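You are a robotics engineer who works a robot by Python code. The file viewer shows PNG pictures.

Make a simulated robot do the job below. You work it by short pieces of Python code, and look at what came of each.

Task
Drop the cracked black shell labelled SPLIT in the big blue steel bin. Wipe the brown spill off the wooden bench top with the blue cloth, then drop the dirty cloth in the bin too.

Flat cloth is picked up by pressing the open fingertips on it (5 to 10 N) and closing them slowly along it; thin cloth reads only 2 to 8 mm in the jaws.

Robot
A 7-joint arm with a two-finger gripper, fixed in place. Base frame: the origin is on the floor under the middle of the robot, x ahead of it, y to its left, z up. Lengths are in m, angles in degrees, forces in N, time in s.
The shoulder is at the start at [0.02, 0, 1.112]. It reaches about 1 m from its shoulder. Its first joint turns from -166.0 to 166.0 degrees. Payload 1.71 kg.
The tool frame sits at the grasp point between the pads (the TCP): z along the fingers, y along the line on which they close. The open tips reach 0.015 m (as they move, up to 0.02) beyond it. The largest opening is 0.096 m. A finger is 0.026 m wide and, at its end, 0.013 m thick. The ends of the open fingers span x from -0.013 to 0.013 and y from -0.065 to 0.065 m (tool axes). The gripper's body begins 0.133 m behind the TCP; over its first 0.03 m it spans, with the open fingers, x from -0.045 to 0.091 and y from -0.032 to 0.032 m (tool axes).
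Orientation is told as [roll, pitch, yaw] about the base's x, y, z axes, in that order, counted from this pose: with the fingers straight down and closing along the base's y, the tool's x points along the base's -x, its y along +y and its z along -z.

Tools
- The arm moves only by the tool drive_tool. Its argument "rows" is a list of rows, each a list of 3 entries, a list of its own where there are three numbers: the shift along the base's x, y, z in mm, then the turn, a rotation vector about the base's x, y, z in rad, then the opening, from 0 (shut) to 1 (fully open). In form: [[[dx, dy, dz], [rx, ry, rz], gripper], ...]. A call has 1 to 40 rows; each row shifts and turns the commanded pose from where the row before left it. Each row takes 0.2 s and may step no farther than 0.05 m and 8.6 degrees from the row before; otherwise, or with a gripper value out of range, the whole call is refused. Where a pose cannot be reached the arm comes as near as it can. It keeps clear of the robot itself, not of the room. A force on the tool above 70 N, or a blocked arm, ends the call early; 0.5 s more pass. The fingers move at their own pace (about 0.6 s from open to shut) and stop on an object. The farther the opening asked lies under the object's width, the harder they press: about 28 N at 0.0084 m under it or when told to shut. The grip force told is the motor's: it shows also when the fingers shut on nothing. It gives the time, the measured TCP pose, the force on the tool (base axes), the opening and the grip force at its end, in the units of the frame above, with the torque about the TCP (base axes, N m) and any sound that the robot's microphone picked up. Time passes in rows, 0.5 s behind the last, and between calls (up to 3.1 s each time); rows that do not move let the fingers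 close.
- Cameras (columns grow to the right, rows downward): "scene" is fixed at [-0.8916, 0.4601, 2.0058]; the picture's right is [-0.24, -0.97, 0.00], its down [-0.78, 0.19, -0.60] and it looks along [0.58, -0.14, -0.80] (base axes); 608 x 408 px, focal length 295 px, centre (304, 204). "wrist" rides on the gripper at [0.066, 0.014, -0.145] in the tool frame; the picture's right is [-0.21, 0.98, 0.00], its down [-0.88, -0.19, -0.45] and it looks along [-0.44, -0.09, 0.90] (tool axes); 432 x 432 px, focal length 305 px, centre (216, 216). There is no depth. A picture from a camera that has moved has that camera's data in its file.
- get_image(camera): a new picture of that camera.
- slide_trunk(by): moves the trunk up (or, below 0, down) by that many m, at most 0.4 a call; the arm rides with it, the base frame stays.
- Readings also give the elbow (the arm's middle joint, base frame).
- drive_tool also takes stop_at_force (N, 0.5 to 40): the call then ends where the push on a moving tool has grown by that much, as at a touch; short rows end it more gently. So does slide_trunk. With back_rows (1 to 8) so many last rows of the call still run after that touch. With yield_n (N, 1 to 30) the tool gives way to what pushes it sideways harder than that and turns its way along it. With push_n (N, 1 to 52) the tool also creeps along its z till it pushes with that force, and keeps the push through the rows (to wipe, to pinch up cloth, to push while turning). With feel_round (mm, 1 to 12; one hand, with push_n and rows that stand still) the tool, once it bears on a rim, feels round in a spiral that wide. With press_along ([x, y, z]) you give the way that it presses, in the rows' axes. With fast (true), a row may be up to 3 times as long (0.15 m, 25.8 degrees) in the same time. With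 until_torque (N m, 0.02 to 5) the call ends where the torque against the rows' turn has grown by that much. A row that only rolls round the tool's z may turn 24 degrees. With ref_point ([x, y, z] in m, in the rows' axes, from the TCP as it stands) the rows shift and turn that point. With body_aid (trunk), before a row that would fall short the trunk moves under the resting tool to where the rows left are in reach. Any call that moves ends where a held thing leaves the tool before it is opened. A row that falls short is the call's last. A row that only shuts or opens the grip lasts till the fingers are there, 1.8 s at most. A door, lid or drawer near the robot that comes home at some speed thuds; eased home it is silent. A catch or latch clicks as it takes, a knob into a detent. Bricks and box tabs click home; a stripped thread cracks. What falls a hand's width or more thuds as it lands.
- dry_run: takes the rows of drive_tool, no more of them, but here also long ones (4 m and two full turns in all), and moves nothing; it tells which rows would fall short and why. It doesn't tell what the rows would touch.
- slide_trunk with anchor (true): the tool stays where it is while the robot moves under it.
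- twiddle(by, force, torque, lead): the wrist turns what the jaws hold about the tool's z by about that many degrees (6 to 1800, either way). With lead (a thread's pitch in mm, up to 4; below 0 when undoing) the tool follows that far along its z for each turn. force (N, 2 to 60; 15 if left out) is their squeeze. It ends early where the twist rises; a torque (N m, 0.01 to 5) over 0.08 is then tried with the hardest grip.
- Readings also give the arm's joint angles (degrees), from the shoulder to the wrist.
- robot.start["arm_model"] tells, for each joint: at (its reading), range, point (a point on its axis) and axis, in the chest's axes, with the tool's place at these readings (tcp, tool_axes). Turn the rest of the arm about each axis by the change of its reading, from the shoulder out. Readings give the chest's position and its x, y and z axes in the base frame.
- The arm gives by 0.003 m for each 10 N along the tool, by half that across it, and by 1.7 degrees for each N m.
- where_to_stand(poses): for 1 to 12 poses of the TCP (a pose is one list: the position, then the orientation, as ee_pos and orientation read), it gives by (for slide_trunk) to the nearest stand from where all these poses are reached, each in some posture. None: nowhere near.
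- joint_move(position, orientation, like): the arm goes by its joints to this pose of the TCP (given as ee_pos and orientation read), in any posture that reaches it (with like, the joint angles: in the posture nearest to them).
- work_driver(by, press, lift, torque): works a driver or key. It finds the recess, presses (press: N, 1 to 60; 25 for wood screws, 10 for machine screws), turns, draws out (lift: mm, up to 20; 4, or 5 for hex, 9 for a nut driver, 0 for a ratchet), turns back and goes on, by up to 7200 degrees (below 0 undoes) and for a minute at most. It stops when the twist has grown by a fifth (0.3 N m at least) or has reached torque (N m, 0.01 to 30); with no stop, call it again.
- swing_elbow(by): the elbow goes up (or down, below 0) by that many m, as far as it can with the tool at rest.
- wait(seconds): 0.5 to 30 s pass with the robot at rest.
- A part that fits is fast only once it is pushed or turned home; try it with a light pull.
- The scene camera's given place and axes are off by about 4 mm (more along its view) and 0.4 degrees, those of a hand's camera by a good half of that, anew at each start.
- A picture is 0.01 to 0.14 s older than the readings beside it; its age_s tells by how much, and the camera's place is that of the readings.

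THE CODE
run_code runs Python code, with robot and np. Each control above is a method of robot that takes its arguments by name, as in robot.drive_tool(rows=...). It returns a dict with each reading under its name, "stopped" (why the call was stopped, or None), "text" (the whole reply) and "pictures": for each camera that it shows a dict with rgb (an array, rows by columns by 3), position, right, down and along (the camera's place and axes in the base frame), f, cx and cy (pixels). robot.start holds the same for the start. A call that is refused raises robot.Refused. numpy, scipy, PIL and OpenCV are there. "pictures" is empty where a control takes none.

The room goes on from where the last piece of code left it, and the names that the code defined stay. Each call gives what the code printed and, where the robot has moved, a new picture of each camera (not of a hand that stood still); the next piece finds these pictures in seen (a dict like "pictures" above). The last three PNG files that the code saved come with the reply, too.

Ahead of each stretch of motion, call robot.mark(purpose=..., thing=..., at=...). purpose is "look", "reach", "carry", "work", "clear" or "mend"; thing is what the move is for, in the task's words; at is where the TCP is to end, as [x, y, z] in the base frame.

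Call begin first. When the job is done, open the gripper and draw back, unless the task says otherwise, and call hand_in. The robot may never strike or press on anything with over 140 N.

Request:
begin()

```text
The code runs in /workdir/runs/start0.
clock: 0.0
ee_pos: [0.4191, -0.0565, 1.1924]
orientation: [0.0, 0.1, 0.1]
wrist_force: [-1.0, -0.5, 0.0]
wrist_torque: [0.01, 0.05, -0.01]
gripper_width: 0.096
grasp_force: 0.0
joint angles: [-1.3, 0.9, -10.2, 105.3, 0.3, 73.0, -9.0]
elbow: [0.0642, -0.0045, 1.5135]
trunk travel left (down, up): [-0.191, 0.194]
chest position: [0.0191, 0.0004, 1.1118]
chest axes: [[0.9999, 0.0004, -0.0166], [-0.0004, 1.0, 0.0], [0.0166, 0.0, 0.9999]]
at 0 s; pictures: scene, wrist
```

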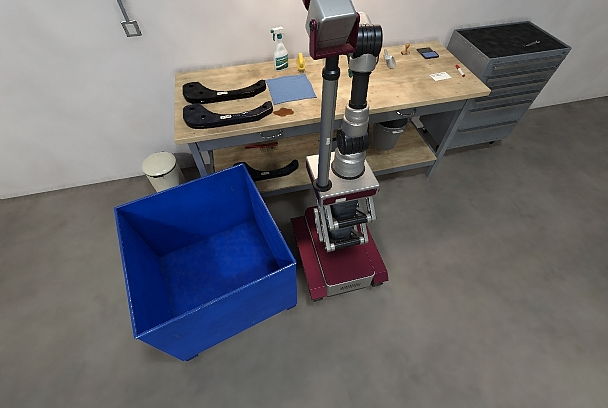

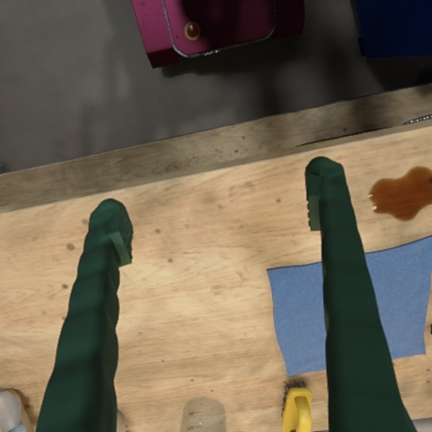

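```python
from PIL import Image
import cv2
print(robot.start.keys())
print(robot.start['text'])
print(robot.start['arm_model'])
P=robot.start['pictures']
for k,v in P.items():
    print(k,{a:(b if a!='rgb' else b.shape) for a,b in v.items()})
def crop(p,x0,y0,x1,y1,s,name):
    im=Image.fromarray(p['rgb'] if isinstance(p,dict) else p).crop((x0,y0,x1,y1)).resize(((x1-x0)*s,(y1-y0)*s),Image.BICUBIC); im.save(name)
crop(P['scene'],160,10,360,190,6,'a.png')
crop(P['scene'],0,0,608,408,2,'b.png')
crop(P['wrist'],0,0,432,432,2,'c.png')
```

```text
dict_keys(['stopped', 'text', 'clock', 'ee_pos', 'orientation', 'wrist_force', 'wrist_torque', 'gripper_width', 'grasp_force', 'joint angles', 'elbow', 'trunk travel left (down, up)', 'chest position', 'chest axes', 'pictures', 'arm_model'])
clock: 0.0
ee_pos: [0.4191, -0.0565, 1.1924]
orientation: [0.0, 0.1, 0.1]
wrist_force: [-1.0, -0.5, 0.0]
wrist_torque: [0.01, 0.05, -0.01]
gripper_width: 0.096
grasp_force: 0.0
joint angles: [-1.3, 0.9, -10.2, 105.3, 0.3, 73.0, -9.0]
elbow: [0.0642, -0.0045, 1.5135]
trunk travel left (down, up): [-0.191, 0.194]
chest position: [0.0191, 0.0004, 1.1118]
chest axes: [[0.9999, 0.0004, -0.0166], [-0.0004, 1.0, 0.0], [0.0166, 0.0, 0.9999]]
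{'at': [-1.3, 0.88, -10.15, 105.31, 0.32, 72.96, -8.99], 'range': [[-164.0, 164.0], [-84.0, 118.0], [-147.0, 147.0], [2.0, 147.0], [-164.0, 164.0], [-115.0, 115.0], [-172.0, 172.0]], 'point': [[0.0044, 0.0, -0.1689], [0.0016, 0.0, 0.0005], [0.0014, 0.0, 0.1212], [0.0392, -0.0058, 0.4031], [0.1521, -0.0234, 0.4119], [0.3709, -0.0575, 0.3516], [0.3731, -0.0575, 0.2816]], 'axis': [[0.0166, 0.0, -0.9999], [-0.0227, 0.9997, -0.0004], [-0.0012, 0.0003, 1.0], [0.1539, 0.9881, -0.0001], [0.9534, -0.1486, -0.2628], [0.1554, 0.9878, 0.0052], [0.032, 0.0002, -0.9995]], 'slides': [False, False, False, False, False, False, False], 'tcp': [0.3791, -0.0574, 0.0947], 'tool_axes': [[-0.9995, -0.0008, -0.032], [-0.0008, 1.0, 0.0002], [0.032, 0.0002, -0.9995]]}
scene {'position': array([-0.8916,  0.4601,  2.0058]), 'right': array([-0.241 , -0.9705,  0.    ]), 'down': array([-0.7795,  0.1936, -0.5958]), 'along': array([ 0.5782, -0.1436, -0.8031]), 'f': 294.8, 'cx': 304.0, 'cy': 204.0, 'age_s': 0.118, 'rgb': (408, 608, 3)}
wrist {'position': array([ 0.3521, -0.0455,  1.3373]), 'right': array([ 0.2053,  0.9787, -0.0014]), 'down': array([ 0.8772, -0.1833,  0.4436]), 'along': array([ 0.4339, -0.0924, -0.8962]), 'f': 304.9, 'cx': 216.0, 'cy': 216.0, 'age_s': 0.034, 'rgb': (432, 432, 3)}
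at 0 s; pictures: a.png, b.png, c.png
```

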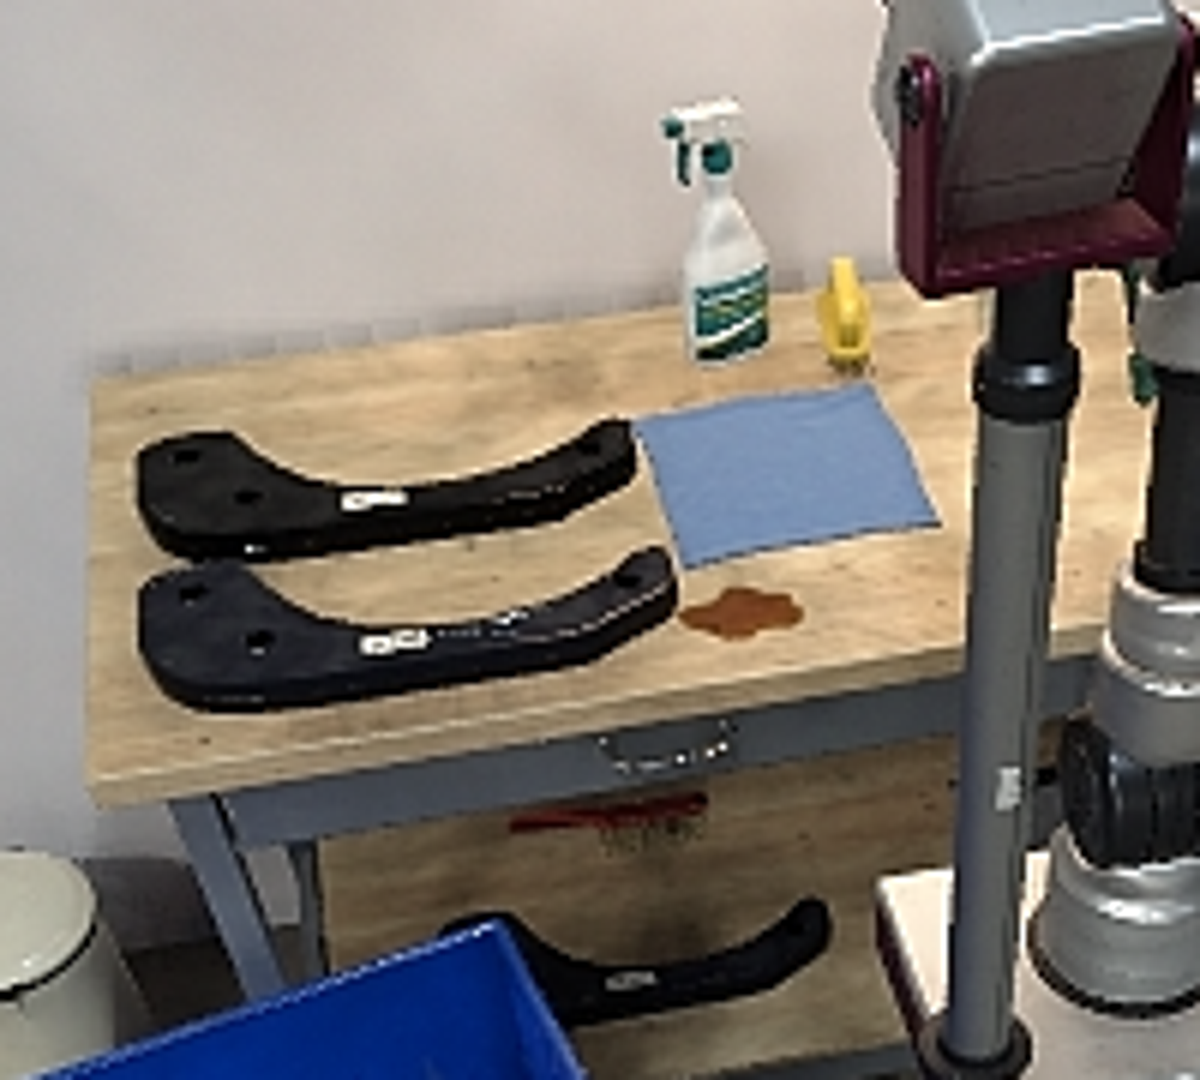

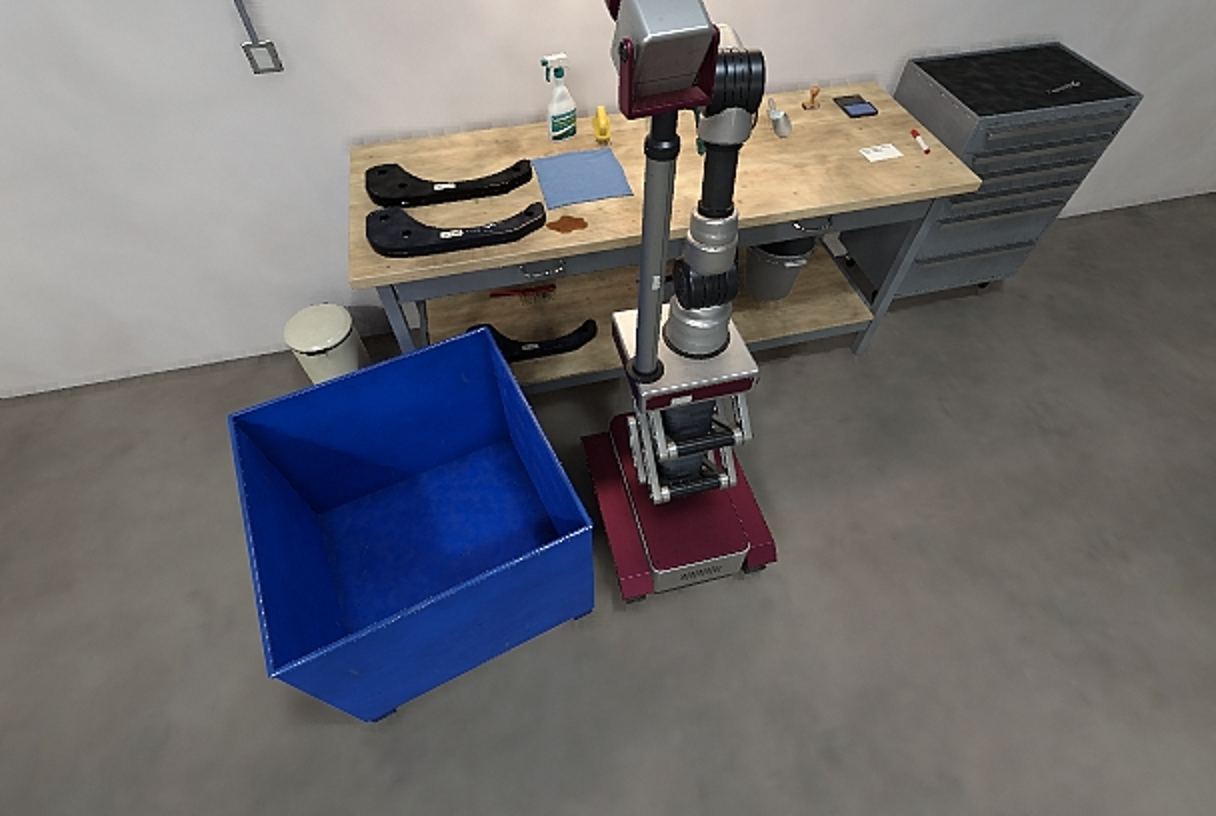

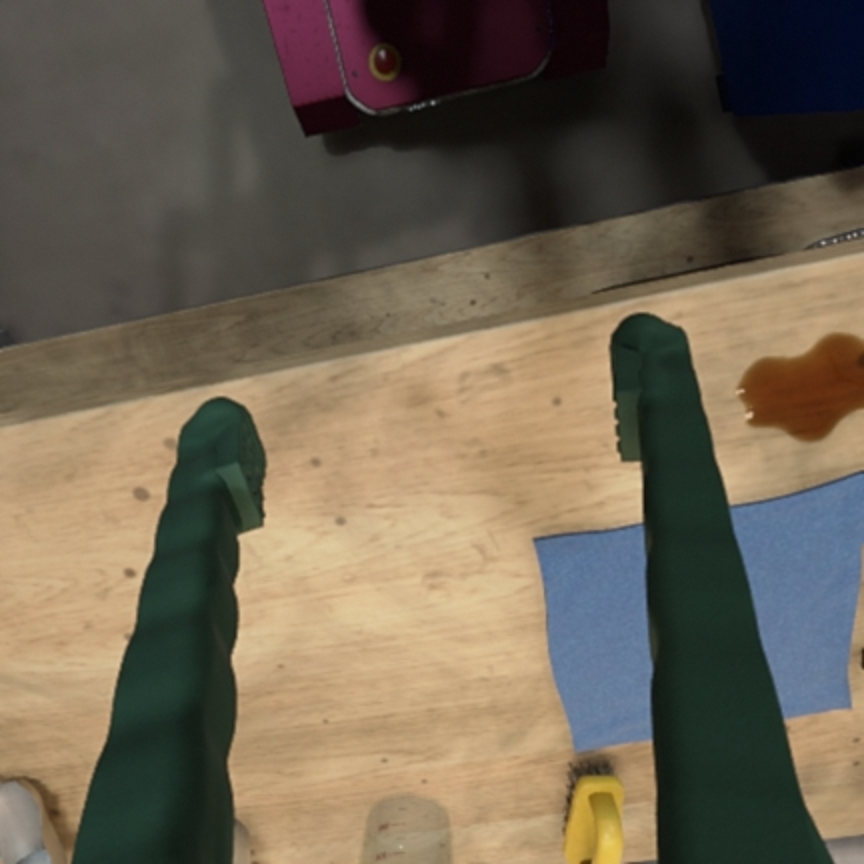

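```python
def ray(p,u,v):
    d=p['along']+p['right']*(u-p['cx'])/p['f']+p['down']*(v-p['cy'])/p['f']
    return np.array(p['position']),d/np.linalg.norm(d)
def onz(p,u,v,z):
    o,d=ray(p,u,v); return o+d*(z-o[2])/d[2]
def tri(*obs):
    A=np.zeros((3,3));b=np.zeros(3);R=[]
    for p,u,v in obs:
        o,d=ray(p,u,v);M=np.eye(3)-np.outer(d,d);A+=M;b+=M@o;R.append((o,M))
    x=np.linalg.solve(A,b);return x,[float(np.linalg.norm(M@(x-o))) for o,M in R]
def proj(p,x):
    d=np.array(x)-p['position'];z=d@p['along']
    return np.array([p['cx']+p['f']*(d@p['right'])/z,p['cy']+p['f']*(d@p['down'])/z]).T
np.set_printoptions(precision=4,suppress=True)
S=P['scene'];W=P['wrist']
for a,b in [((316.8,97.3),(267.5,269.5)),((305.5,74),(288.5,375.5)),((265.7,80.3),(425,353.5)),((294,111.6),(369.5,196))]:
    print(tri((S,*a),(W,*b)))
ims=[robot.get_image(camera='scene')['pictures']['scene']['rgb'].astype(float) for i in range(10)]
Savg=np.mean(ims,0).astype(np.uint8)
crop(Savg,175,70,295,140,10,'a.png')
crop(Savg,100,150,320,370,5,'b.png')
crop(Savg,230,140,310,195,12,'c.png')
```

```text
(array([ 0.6799, -0.0191,  0.914 ]), [0.006969017968138023, 0.00696901796813795])
(array([ 0.9689, -0.0149,  0.9081]), [0.005233965375290213, 0.005233965375289961])
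(array([0.9584, 0.2639, 0.9076]), [0.004944450970192991, 0.0049444509701930045])
(array([0.5803, 0.1517, 0.9074]), [0.006544399717814493, 0.006544399717814466])
at 0 s; pictures: a.png, b.png, c.png
```

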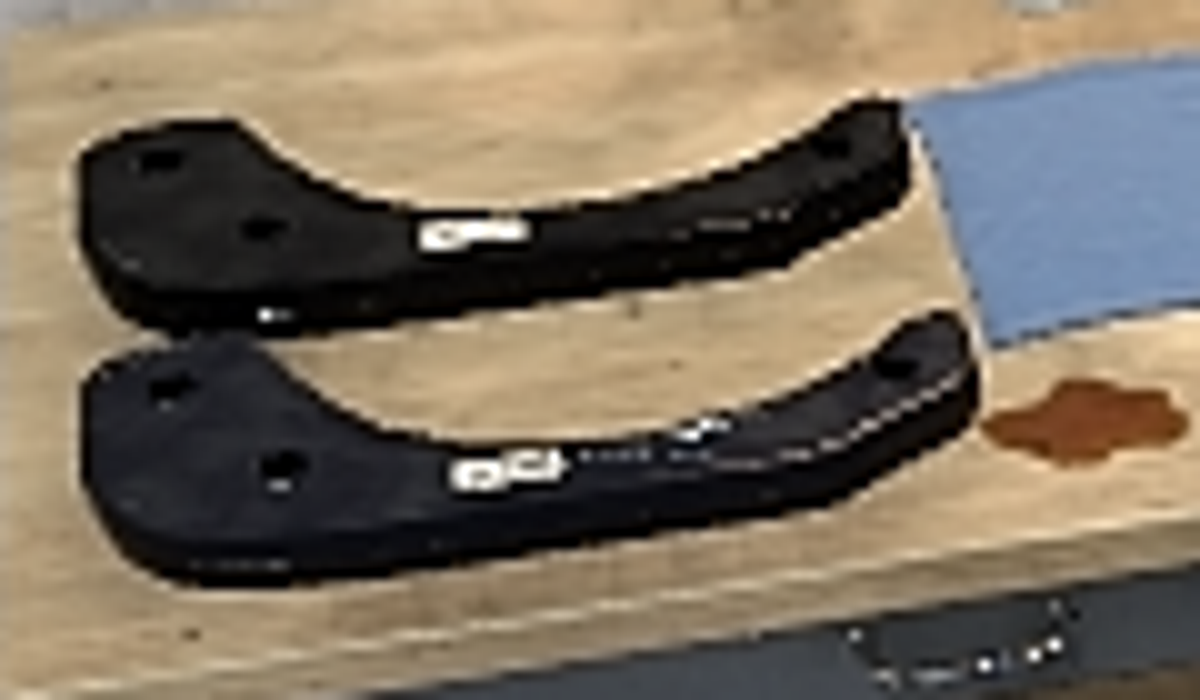

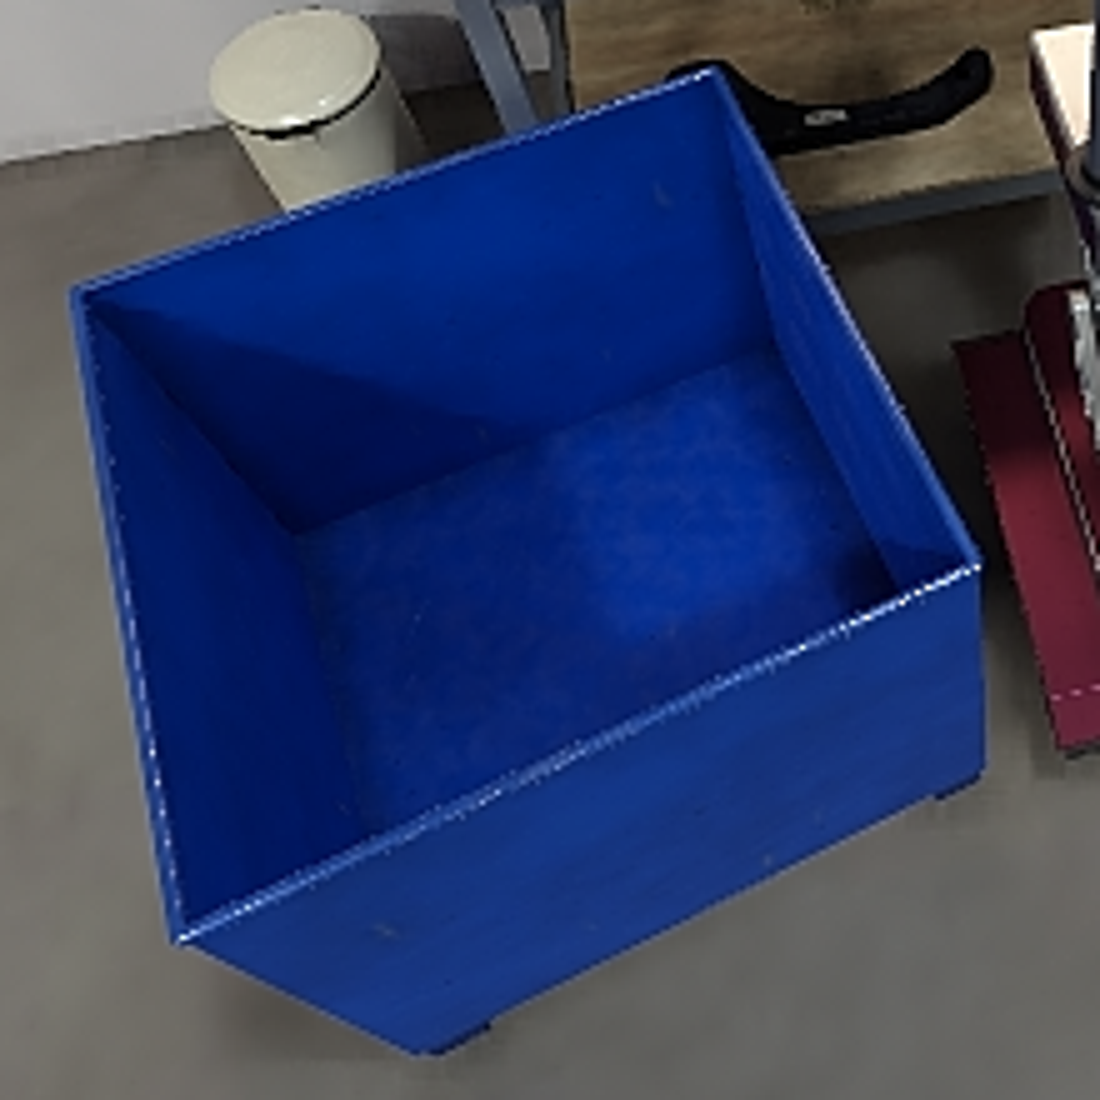

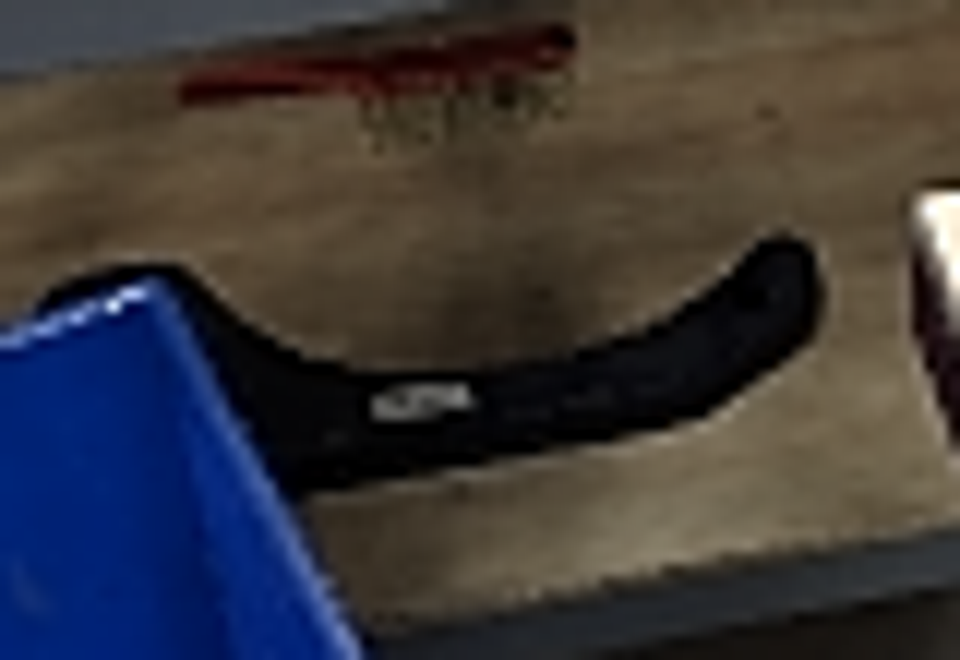

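```python
def topview(p,z,x0,x1,y0,y1,res,name,rgb=None,grid=0.05,gam=1.0):
    H=int((x1-x0)/res);Wd=int((y1-y0)/res)
    xs=x1-(np.arange(H)+.5)*res;ys=y1-(np.arange(Wd)+.5)*res
    X,Y=np.meshgrid(xs,ys,indexing='ij')
    uv=proj(p,np.stack([X.ravel(),Y.ravel(),np.full(X.size,z)],1)).reshape(H,Wd,2).astype(np.float32)-0.5
    im=cv2.remap(p['rgb'] if rgb is None else rgb,uv[...,0],uv[...,1],cv2.INTER_CUBIC)
    im=(255*(im/255.)**gam).astype(np.uint8)
    o=im.copy()
    for x in np.arange(np.ceil(x0/grid)*grid,x1,grid):
        r=int((x1-x)/res);cv2.line(o,(0,r),(Wd,r),(0,255,255),1);cv2.putText(im,'%.2f'%x,(2,r-2),0,0.4,(255,0,0),1);cv2.putText(o,'%.2f'%x,(2,r-2),0,0.4,(255,0,0),1)
    for y in np.arange(np.ceil(y0/grid)*grid,y1,grid):
        c=int((y1-y)/res);cv2.line(o,(c,0),(c,H),(0,255,255),1);cv2.putText(im,'%.2f'%y,(c+2,12),0,0.4,(255,0,0),1);cv2.putText(o,'%.2f'%y,(c+2,12),0,0.4,(255,0,0),1)
    Image.fromarray(cv2.addWeighted(im,0.75,o,0.25,0)).save(name)
topview(S,0.95,0.35,1.15,-0.1,0.95,0.001,'a.png',Savg,gam=0.7)
topview(S,0.905,0.35,1.15,-0.1,0.95,0.001,'b.png',Savg)
rim=[(100+712/5,150+66/5),(100+75/5,150+290/5),(100+180/5,150+940/5),(100+980/5,150+567/5)]
for z in (0.6,0.65,0.7,0.75,0.8):
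    print(z,[onz(S,*r,z)[:2] for r in rim])
for z in (0,0.05,0.1):
    print(z,[onz(S,100+u/5,150+v/5,z)[:2] for u,v in [(775,345),(297,533),(420,1055),(985,770)]])
```

```text
0.6 [array([0.545 , 0.5233]), array([0.3599, 1.2941]), array([-0.4187,  1.1113]), array([-0.2403,  0.3409])]
0.65 [array([0.4939, 0.5211]), array([0.3154, 1.2644]), array([-0.4356,  1.0881]), array([-0.2635,  0.3452])]
0.7 [array([0.4428, 0.5188]), array([0.2708, 1.2348]), array([-0.4524,  1.065 ]), array([-0.2866,  0.3494])]
0.75 [array([0.3917, 0.5166]), array([0.2263, 1.2051]), array([-0.4692,  1.0418]), array([-0.3098,  0.3536])]
0.8 [array([0.3406, 0.5143]), array([0.1818, 1.1754]), array([-0.486 ,  1.0187]), array([-0.333 ,  0.3579])]
0 [array([0.5009, 0.5264]), array([0.3377, 1.2695]), array([-0.424 ,  1.0948]), array([-0.2541,  0.3506])]
0.05 [array([0.4662, 0.5248]), array([0.307 , 1.2493]), array([-0.4357,  1.079 ]), array([-0.2699,  0.3533])]
0.1 [array([0.4315, 0.5231]), array([0.2764, 1.2292]), array([-0.4474,  1.0632]), array([-0.2858,  0.356 ])]
at 0 s; pictures: a.png, b.png
```

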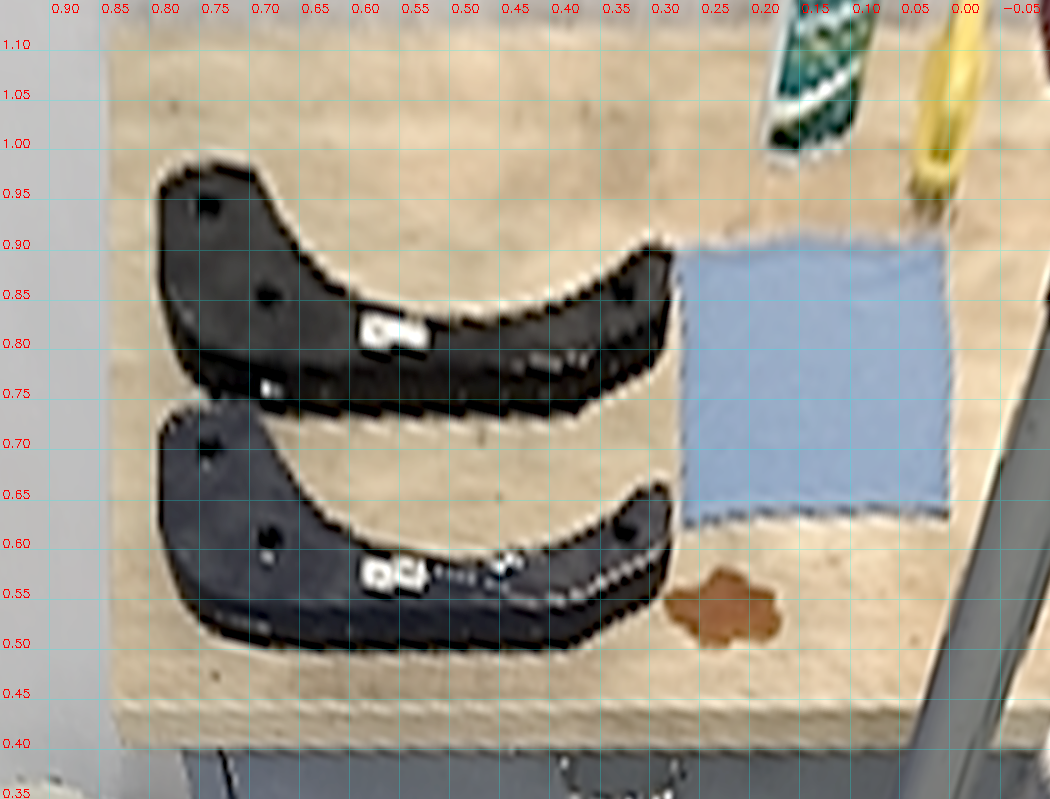

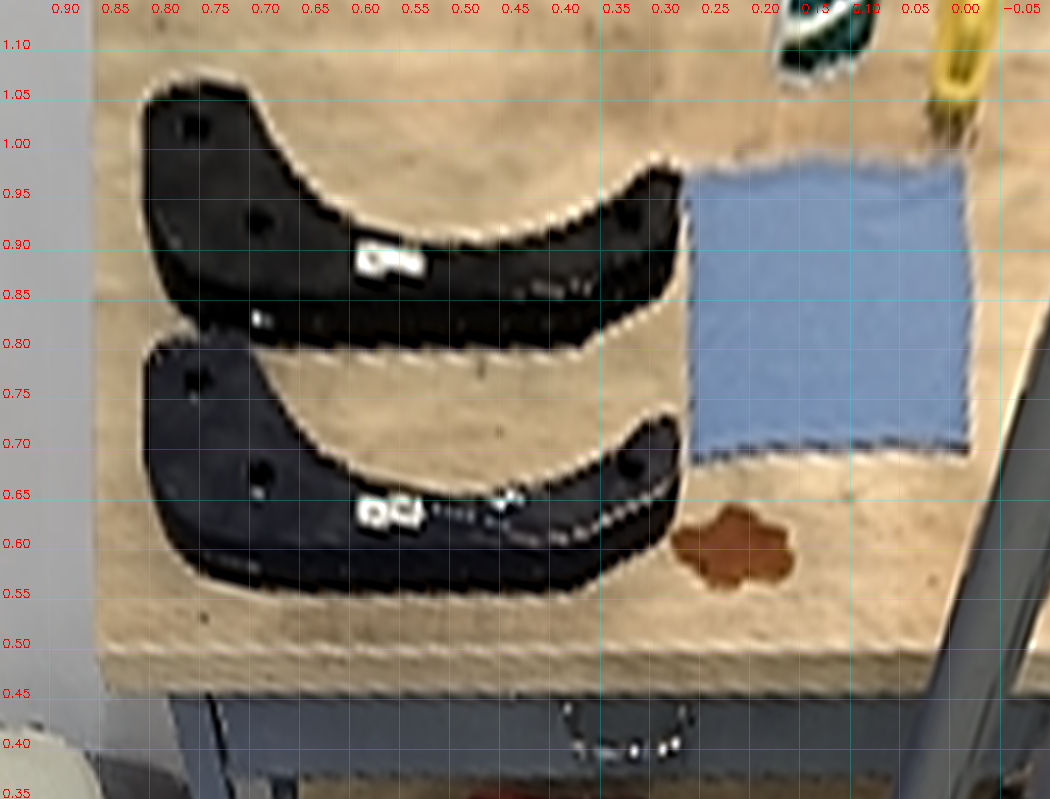

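```python
from scipy.spatial.transform import Rotation as Rot, Slerp
from scipy.interpolate import CubicSpline, PchipInterpolator
last=robot.start
def RR(o): return Rot.from_euler('xyz',o,degrees=True)
def plan(wps,grip,ori=None,v=0.04,w=7.0,start=None,sori=None,g0=None,nmin=2):
    p0=np.array(last['ee_pos'] if start is None else start,float)
    r0=RR(last['orientation'] if sori is None else sori)
    pts=np.array([p0]+[np.array(x,float) for x in wps])
    s=np.r_[0,np.cumsum(np.linalg.norm(np.diff(pts,axis=0),axis=1)+1e-9)]
    f=PchipInterpolator(s,pts)
    ss=np.linspace(0,s[-1],400);pp=f(ss);L=np.r_[0,np.cumsum(np.linalg.norm(np.diff(pp,axis=0),axis=1)+1e-12)]
    rv=np.zeros(3) if ori is None else (RR(ori)*r0.inv()).as_rotvec()
    n=nmin
    while True:
        k=np.arange(n)+0.5
        ramp=min(3.0,n/2)
        wt=np.minimum(1,np.minimum(k,n-k)/ramp);wt=np.sin(wt*np.pi/2);wt/=wt.sum()
        if wt.max()*L[-1]<=v and wt.max()*np.degrees(np.linalg.norm(rv))<=w: break
        n+=1
    u=np.r_[0,np.cumsum(wt)]
    q=f(np.interp(u*L[-1],L,ss))
    rows=[]
    for i in range(n):
        g=grip if g0 is None else g0+(grip-g0)*u[i+1]
        rows.append([((q[i+1]-q[i])*1000).tolist(),(rv*wt[i]).tolist(),float(np.clip(g,0,1))])
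    return rows
def go(rows,**kw):
    global last
    last=robot.drive_tool(rows=rows,**kw);print(last['text']);return last
rows=plan([[0.585,0.53,1.16]],1,[0,0,90])
print(len(rows));d=robot.dry_run(rows=rows);print(d['text'])
print(robot.where_to_stand(poses=[[0.57,0.57,0.92,0,0,90],[0.82,0.57,0.92,0,0,90],[0.03,0.8,0.72,0,0,100],[0.03,0.75,0.55,0,0,100],[0.82,0.13,0.92,0,0,0]])['text'])
```

```text
18
would fall short: row 14, 15, 16, 17, 18 (row 14: the arm is stretched; short by 0.007 m and 1.0 degrees; no clear posture reaches the last pose from here; with body_aid the robot looks for a place from which the rows are in reach)
by: None
at 0 s; pictures: scene, wrist
```

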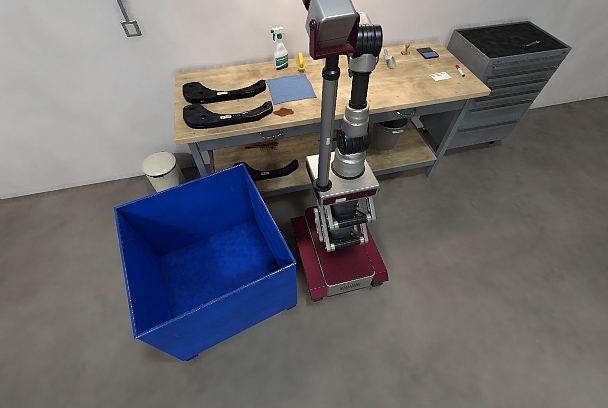

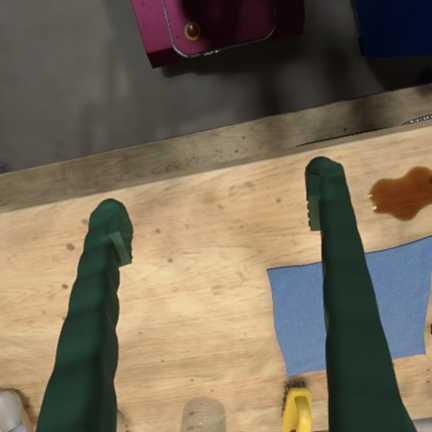

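```python
def ori_lean(yaw,rv):
    return (Rot.from_rotvec(np.radians(rv))*RR([0,0,yaw])).as_euler('xyz',degrees=True).tolist()
for name,p,o in [('g15',[0.57,0.56,0.93],ori_lean(90,[15,0,0])),('g20',[0.57,0.56,0.93],ori_lean(90,[20,0,0])),('g25',[0.57,0.56,0.93],ori_lean(90,[25,0,0])),('g30',[0.58,0.58,0.93],ori_lean(90,[30,0,0])),
   ('pre',[0.57,0.47,1.12],ori_lean(90,[25,0,0])),('bin',[0.03,0.78,0.75],ori_lean(90,[25,0,0])),('bin2',[0.03,0.78,0.6],ori_lean(90,[25,0,0])),('bin3',[0.03,0.75,0.5],ori_lean(90,[25,0,0])),
   ('cloth',[0.82,0.13,0.92],[0,0,0]),('cloth2',[0.73,0.13,0.92],[0,0,0]),('cloth3',[0.82,0.13,0.92],ori_lean(0,[0,-20,0]))]:
    print(name,np.round(o,1),robot.where_to_stand(poses=[p+list(o)])['text'], '|', robot.dry_run(rows=plan([p],1,o,v=0.05,w=8))['text'])
```

```text
g15 [  0. -15.  90.] by: None | every row is in reach
g20 [  0. -20.  90.] by: None | every row is in reach
g25 [  0. -25.  90.] by: None | every row is in reach
g30 [  0. -30.  90.] by: None | every row is in reach
pre [  0. -25.  90.] by: 0.1 | every row is in reach
bin [  0. -25.  90.] by: -0.1 | every row is in reach
bin2 [  0. -25.  90.] by: -0.1 | every row is in reach
bin3 [  0. -25.  90.] by: -0.1 | every row is in reach
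cloth [0 0 0] by: None | would fall short: row 11, 12, 13 (row 11: the arm is stretched; short by 0.042 m and 0.0 degrees; no clear posture reaches the last pose from here; it does with the tool turned by [0.0, -30.0, 0.0] degrees about the base axes; with body_aid the robot looks for a place from which the rows are in reach)
cloth2 [0 0 0] by: None | every row is in reach
cloth3 [  0. -20.   0.] by: None | every row is in reach
at 0 s; pictures: scene, wrist
```

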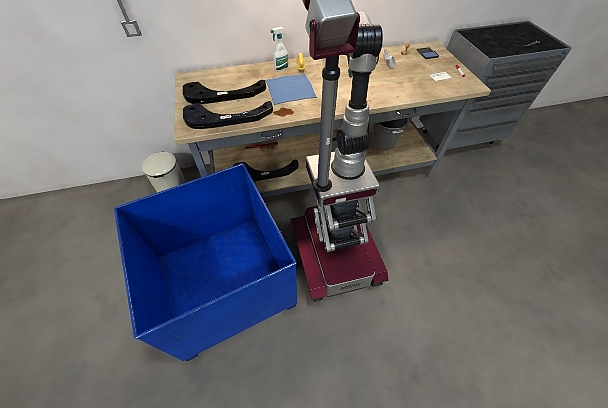

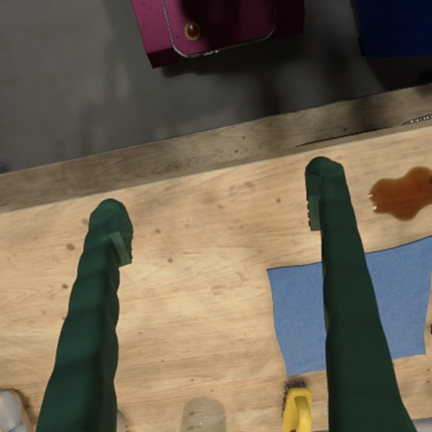

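```python
robot.mark(purpose='reach',thing='cracked black shell labelled SPLIT',at=[0.57,0.48,1.09])
rows=plan([[0.57,0.48,1.09]],1,[0,-25,90])
print(len(rows),robot.dry_run(rows=rows)['text'])
go(rows)
W1=robot.get_image(camera='wrist')['pictures']['wrist']
crop(W1,0,0,432,432,2,'a.png')
topview(W1,0.95,0.45,0.95,0.25,0.85,0.0006,'b.png',gam=0.7)
```

```text
17 every row is in reach
clock: 4.6
ee_pos: [0.5683, 0.4794, 1.0883]
orientation: [0.1, -25.1, 89.7]
wrist_force: [-1.1, 0.6, -0.9]
wrist_torque: [-0.03, -0.01, 0.01]
gripper_width: 0.096
grasp_force: 0.0
joint angles: [-25.3, 45.2, 20.6, 59.9, 5.1, 60.3, -53.8]
elbow: [0.2942, 0.1466, 1.3684]
joints allow a turn about the tool's z of: [250.0, -140.0]
trunk travel left (down, up): [-0.191, 0.194]
chest position: [0.0193, 0.0005, 1.1118]
chest axes: [[0.9999, 0.0003, -0.0166], [-0.0003, 1.0, -0.0001], [0.0166, 0.0001, 0.9999]]
at 5 s; pictures: scene, wrist, a.png, b.png
```

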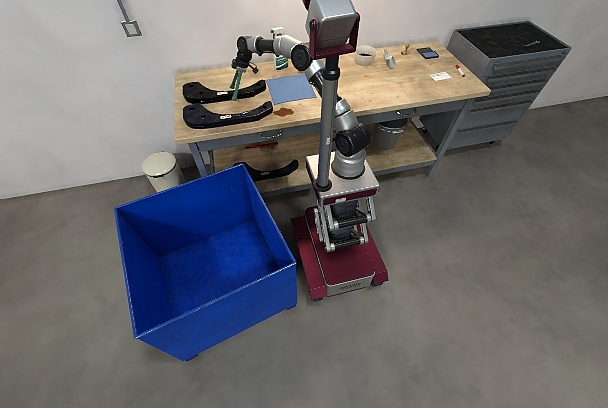

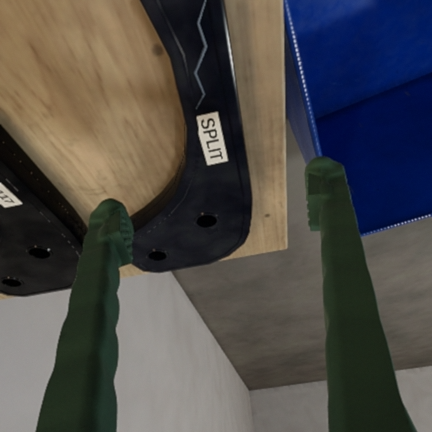

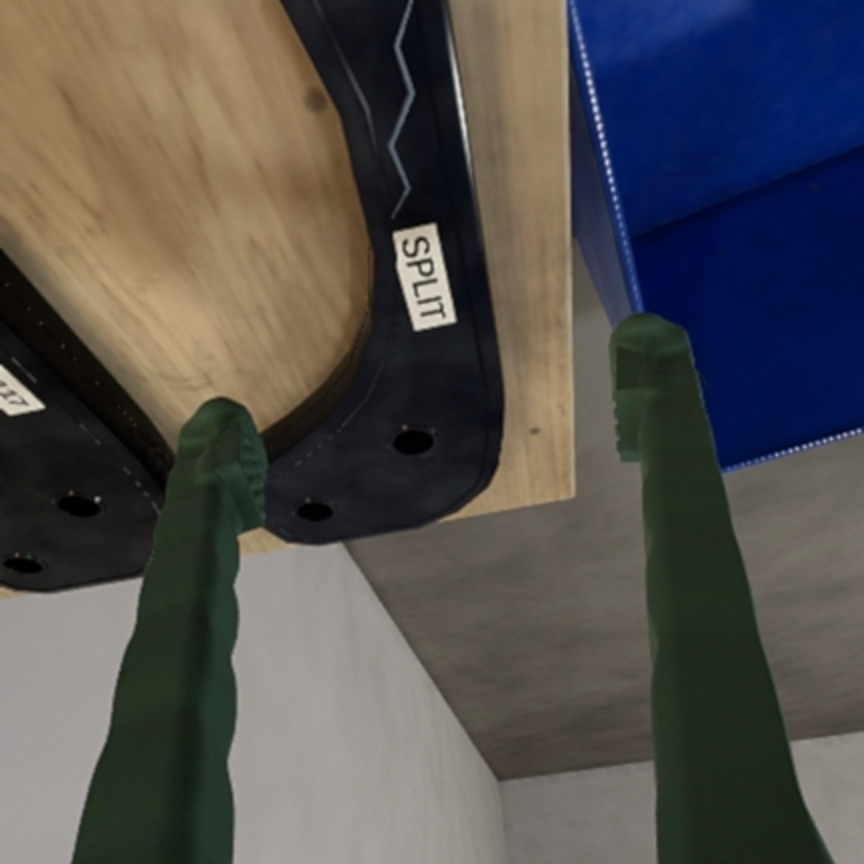

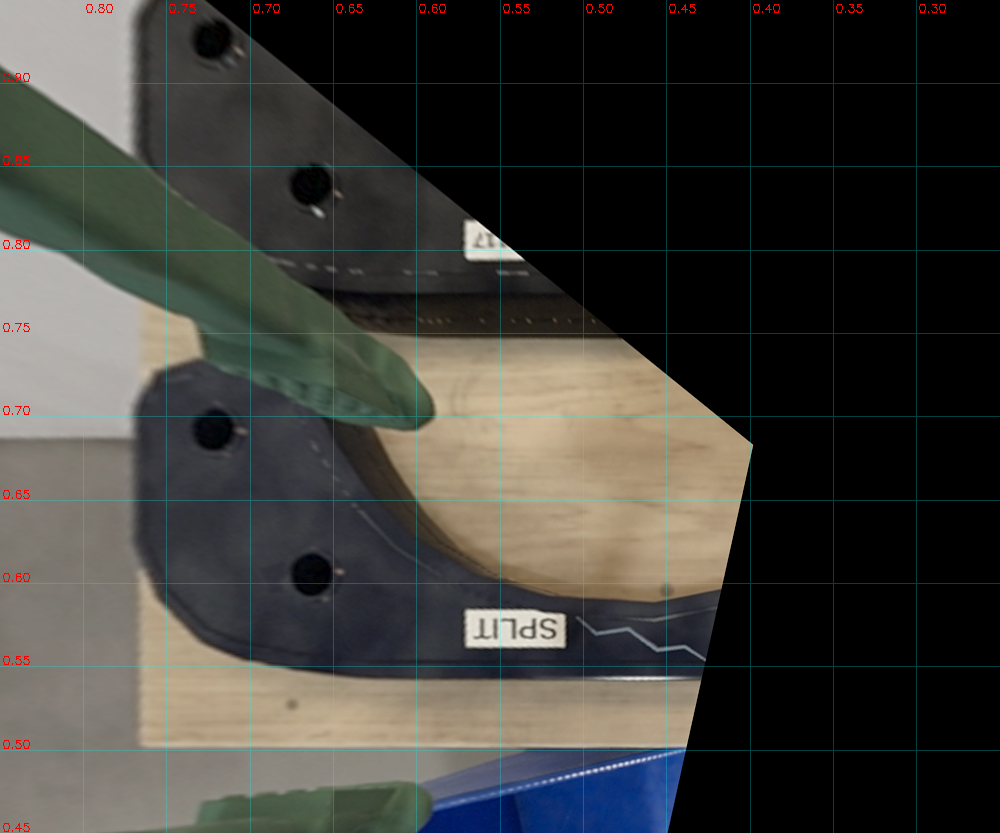

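```python
def s10(u,v): return (175+u/10,70+v/10)
for n,a,b in [('hole1',s10(283,465),(413/2,441/2)),('hole2',s10(171,385),(314/2,511/2)),('label',s10(508,468),(424/2,277/2)),('fhole1',s10(262,228),(79/2,503/2)),('fhole2',s10(161,160),(22/2,565/2)),('knot',s10(191,634),(534/2,431/2)),('corner',(160+87/6,10+781/6),(575/2,497/2))]:
    print(n,tri((S,*a),(W1,*b)))
print('bin corner',tri((S,100+75/5,150+290/5),(W1,700/2,475/2)))
# outline centroid from the scene top view
res=0.001;x0,x1,y0,y1=0.5,0.76,0.25,0.82
xs=x1-(np.arange(260)+.5)*res;ys=y1-(np.arange(570)+.5)*res
poly=np.array([(0.543,0.40),(0.543,0.63),(0.553,0.70),(0.565,0.727),(0.592,0.755),(0.625,0.768),(0.70,0.768),(0.726,0.755),(0.735,0.73),(0.728,0.675),(0.68,0.645),(0.63,0.605),(0.603,0.56),(0.592,0.515),(0.588,0.46),(0.597,0.41),(0.615,0.34),(0.655,0.285),(0.65,0.265),(0.595,0.27),(0.55,0.36)])
x,y=poly.T;c=x*np.roll(y,-1)-np.roll(x,-1)*y;A=c.sum()/2
print(A,((x+np.roll(x,-1))*c).sum()/6/A,((y+np.roll(y,-1))*c).sum()/6/A)
```

```text
hole1 (array([0.6099, 0.6768, 0.9448]), [0.006412098216091286, 0.006412098216091359])
hole2 (array([0.7013, 0.7382, 0.9446]), [0.006573013667542543, 0.006573013667542501])
label (array([0.5758, 0.55  , 0.9456]), [0.0073424883998388785, 0.007342488399838919])
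fhole1 (array([0.8593, 0.6819, 0.9389]), [0.0069582052678764, 0.0069582052678764175])
fhole2 (array([0.9506, 0.7424, 0.9408]), [0.005557770427429405, 0.0055577704274293975])
knot (array([0.5247, 0.7419, 0.9053]), [0.006012798576345332, 0.006012798576345335])
corner (array([0.4937, 0.8493, 0.9052]), [0.005193811648978701, 0.00519381164897865])
bin corner (array([0.2564, 1.2203, 0.6968]), [0.016475741327205768, 0.016475741327206164])
-0.043234999999999996 0.6111131259396322 0.577201349215527
at 5 s; pictures: none, as the robot has not moved
```

```python
from scipy.optimize import least_squares
obs=[[(S,316.8,97.3),(W,267.5,269.5)],[(S,305.5,74),(W,288.5,375.5)],[(S,265.7,80.3),(W,425,353.5)],[(S,294,111.9),(W,369.5,196)],
[(S,*s10(191,634)),(W1,267,215.5)],[(S,160+87/6,10+781/6),(W1,287.5,248.5)],
[(S,*s10(283,465)),(W1,206.5,220.5)],[(S,*s10(171,385)),(W1,157,255.5)],[(S,*s10(508,468)),(W1,212,138.5)],[(S,*s10(262,228)),(W1,39.5,251.5)],[(S,*s10(161,160)),(W1,11,282.5)]]
grp=[0,0,0,1,1,1,2,2,2,2,2]
def adj(p,e):
    M=np.stack([p['right'],p['down'],p['along']],1)
    M2=M@Rot.from_rotvec(e[:3]).as_matrix()
    q=dict(p);q['right'],q['down'],q['along']=M2.T;q['position']=p['position']+M@e[3:];return q
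def resid(x):
    es,ew=x[:6],x[6:12];zb,zt=x[12:14];xy=x[14:].reshape(-1,2)
    r=list(es[:3]/np.radians(0.35))+list(es[3:]/np.array([.004,.004,.008]))+list(ew[:3]/np.radians(0.2))+list(ew[3:]/.0025)
    for o,g,q in zip(obs,grp,xy):
        X=np.r_[q,[zb+0.003,zb,zt][g]]
        for p,u,v in o:
            r+=list((proj(adj(p,es if p is S else ew),X)-[u,v])/(0.4 if p is S else 0.7))
    return r
x0=np.r_[np.zeros(12),0.905,0.945,np.ravel([tri(*o)[0][:2] for o in obs])]
sol=least_squares(resid,x0);sd=np.sqrt(np.diag(np.linalg.inv(sol.jac.T@sol.jac)))
ES,EW=sol.x[:6],sol.x[6:12]
print(np.degrees(ES[:3]),ES[3:],np.degrees(EW[:3]),EW[3:],sol.x[12:14],sd[12:14],sol.cost);print(sol.x[14:].reshape(-1,2))
S2=adj(S,ES)
print(tri((S2,100+75/5,150+290/5),(adj(W1,EW),700/2,475/2)))
print([onz(S2,*r,0.68)[:2] for r in rim])
topview(adj(W1,EW),sol.x[13]-0.004,0.48,0.76,0.40,0.80,0.0004,'b.png',gam=0.6,grid=0.02)
```

```text
[-0.2232  0.215   0.0646] [ 0.0019 -0.      0.0019] [ 0.0767 -0.1151  0.019 ] [-0.0002  0.0014  0.0013] [0.9026 0.942 ] [0.0037 0.0039] 4.061971195045783
[[ 0.681  -0.0252]
 [ 0.9624 -0.0192]
 [ 0.9512  0.2579]
 [ 0.578   0.1465]
 [ 0.5236  0.7373]
 [ 0.493   0.8443]
 [ 0.6079  0.672 ]
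 [ 0.698   0.7324]
 [ 0.5741  0.5457]
 [ 0.8473  0.671 ]
 [ 0.9394  0.7329]]
(array([0.257 , 1.2167, 0.6925]), [0.01074814643717035, 0.01074814643717057])
[array([0.4508, 0.5113]), array([0.2792, 1.2346]), array([-0.4503,  1.0671]), array([-0.2847,  0.3423])]
at 5 s; pictures: b.png
```

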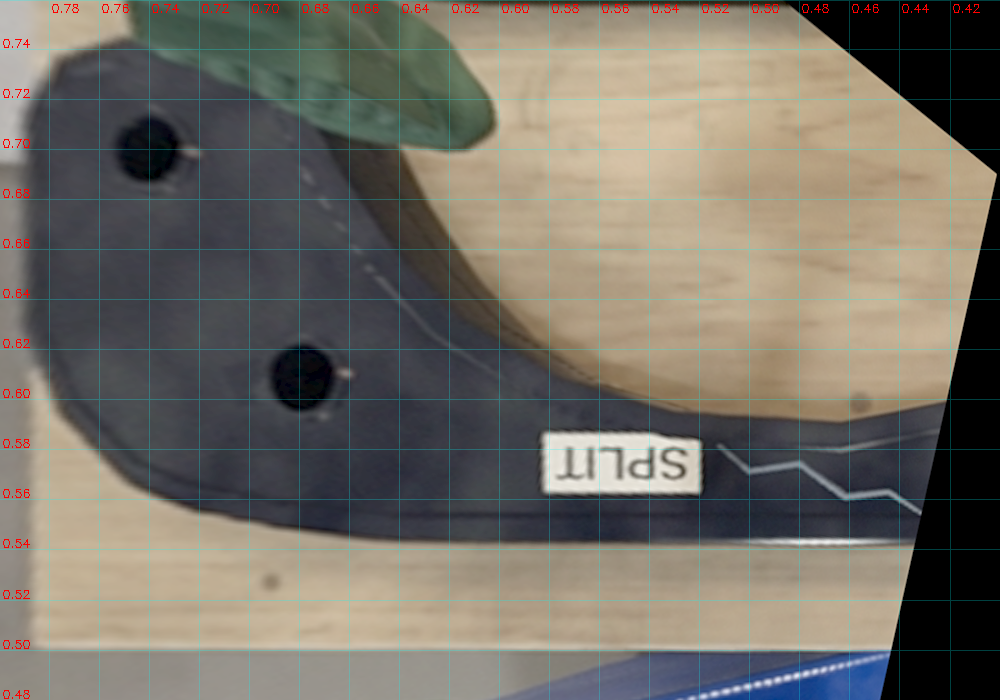

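```python
robot.mark(purpose='reach',thing='cracked black shell labelled SPLIT',at=[0.573,0.549,0.930])
rows=plan([[0.573,0.549,0.930]],1,[0,-25,90],v=0.028)
print(len(rows),robot.dry_run(rows=rows)['text'])
go(rows)
W2=robot.get_image(camera='wrist')['pictures']['wrist']
crop(W2,0,0,432,432,2,'a.png')
```

```text
9 every row is in reach
clock: 7.0
ee_pos: [0.5728, 0.5502, 0.9329]
orientation: [0.2, -25.0, 90.1]
wrist_force: [0.6, 0.3, -0.8]
wrist_torque: [0.0, -0.01, 0.02]
gripper_width: 0.096
grasp_force: 0.0
joint angles: [-31.7, 61.5, 19.1, 53.7, 2.8, 49.5, -53.3]
elbow: [0.3259, 0.205, 1.2723]
joints allow a turn about the tool's z of: [250.0, -130.0]
trunk travel left (down, up): [-0.191, 0.194]
chest position: [0.0195, 0.0005, 1.1118]
chest axes: [[0.9999, 0.0003, -0.0167], [-0.0003, 1.0, 0.0], [0.0167, 0.0, 0.9999]]
at 7 s; pictures: scene, wrist, a.png
```

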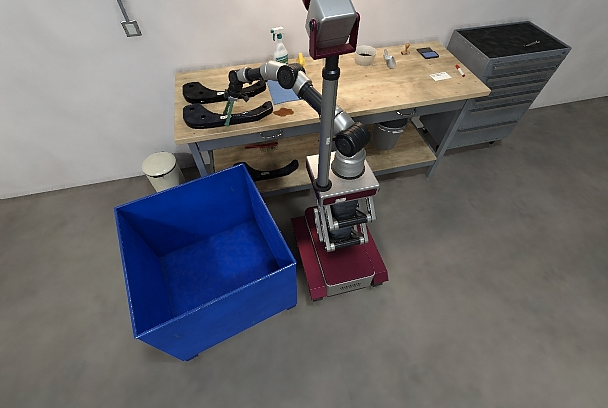

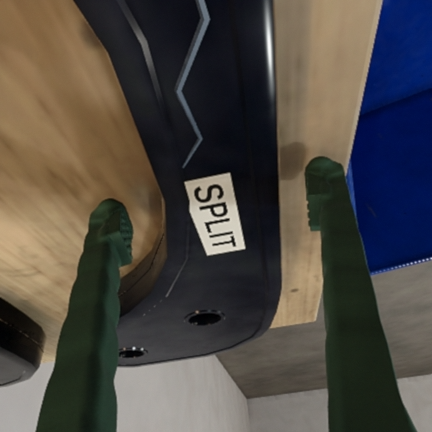

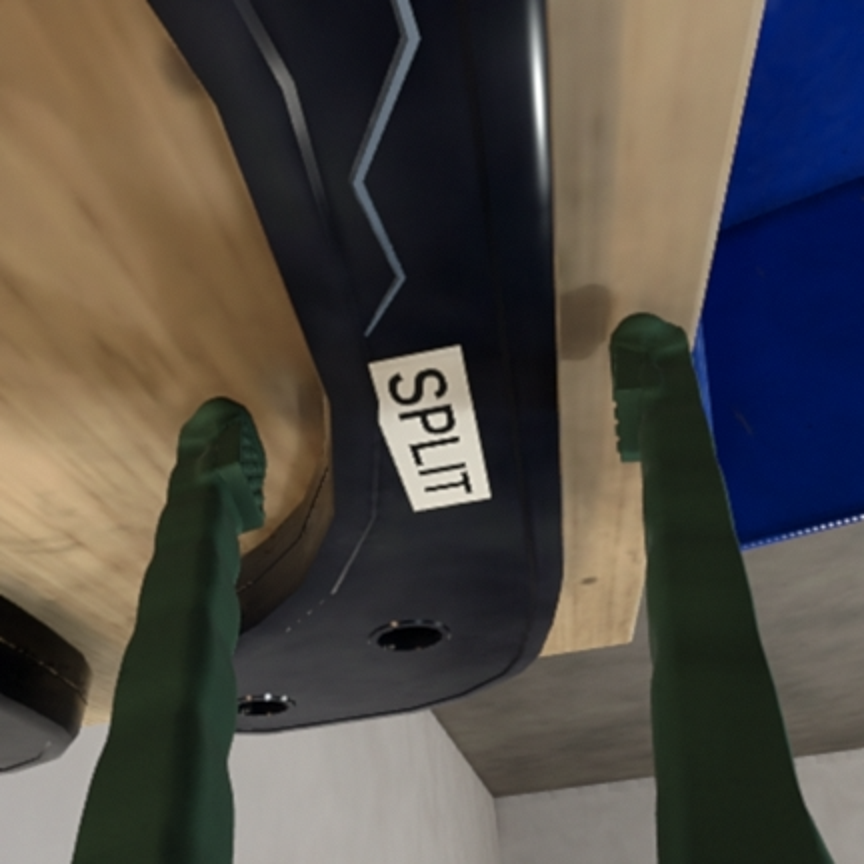

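```python
A1,A2=adj(W1,EW),adj(W2,EW)
for n,a,b in [('l1',(392,232),(369,363)),('l2',(436,223),(460,345)),('l3',(457,322),(491,498)),('l4',(417,331),(413,511)),('hole',(413,441),(410,635)),('knot',(534,431),(588,580)),('corner',(575,497),(633,641))]:
    print(n,tri((A1,a[0]/2,a[1]/2),(A2,b[0]/2,b[1]/2)))
```

```text
l1 (array([0.5837, 0.5222, 0.9343]), [0.0005754895210605915, 0.0005754895210605876])
l2 (array([0.5625, 0.5221, 0.9348]), [0.00033992714272042365, 0.00033992714272049294])
l3 (array([0.5626, 0.5825, 0.9376]), [0.000313401929554888, 0.00031340192955497975])
l4 (array([0.5859, 0.5838, 0.9365]), [0.0003114616058968257, 0.00031146160589675255])
hole (array([0.6083, 0.678 , 0.9374]), [0.0005520599807319115, 0.0005520599807320117])
knot (array([0.5224, 0.7435, 0.8977]), [0.0008055324096895371, 0.0008055324096895494])
corner (array([0.4911, 0.8533, 0.8974]), [0.0011116630321204404, 0.0011116630321204206])
at 7 s; pictures: none, as the robot has not moved
```

```python
robot.mark(purpose='reach',thing='cracked black shell labelled SPLIT',at=[0.573,0.551,0.926])
Z=[0,0,0]
go([[[0,0.5,-4],Z,0.93],[[0,0.5,-3],Z,0.82],[Z,Z,0.7],[Z,Z,0.58],[Z,Z,0.0]])
W3=robot.get_image(camera='wrist')['pictures']['wrist']
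crop(W3,0,0,432,432,2,'a.png')
```

```text
clock: 8.6
ee_pos: [0.5728, 0.5501, 0.9251]
orientation: [0.4, -24.9, 90.1]
wrist_force: [0.7, 0.0, 3.0]
mean force: [0.0, 0.3, 1.91]
wrist_torque: [-0.07, 0.12, 0.02]
gripper_width: 0.0673
grasp_force: 25.6
joint angles: [-31.9, 62.3, 19.0, 53.0, 2.7, 49.5, -53.2]
elbow: [0.3295, 0.2054, 1.2672]
joints allow a turn about the tool's z of: [250.0, -130.0]
trunk travel left (down, up): [-0.191, 0.194]
chest position: [0.0193, 0.0004, 1.1118]
chest axes: [[0.9999, 0.0002, -0.0165], [-0.0002, 1.0, 0.0001], [0.0165, -0.0001, 0.9999]]
at 9 s; pictures: scene, wrist, a.png
```

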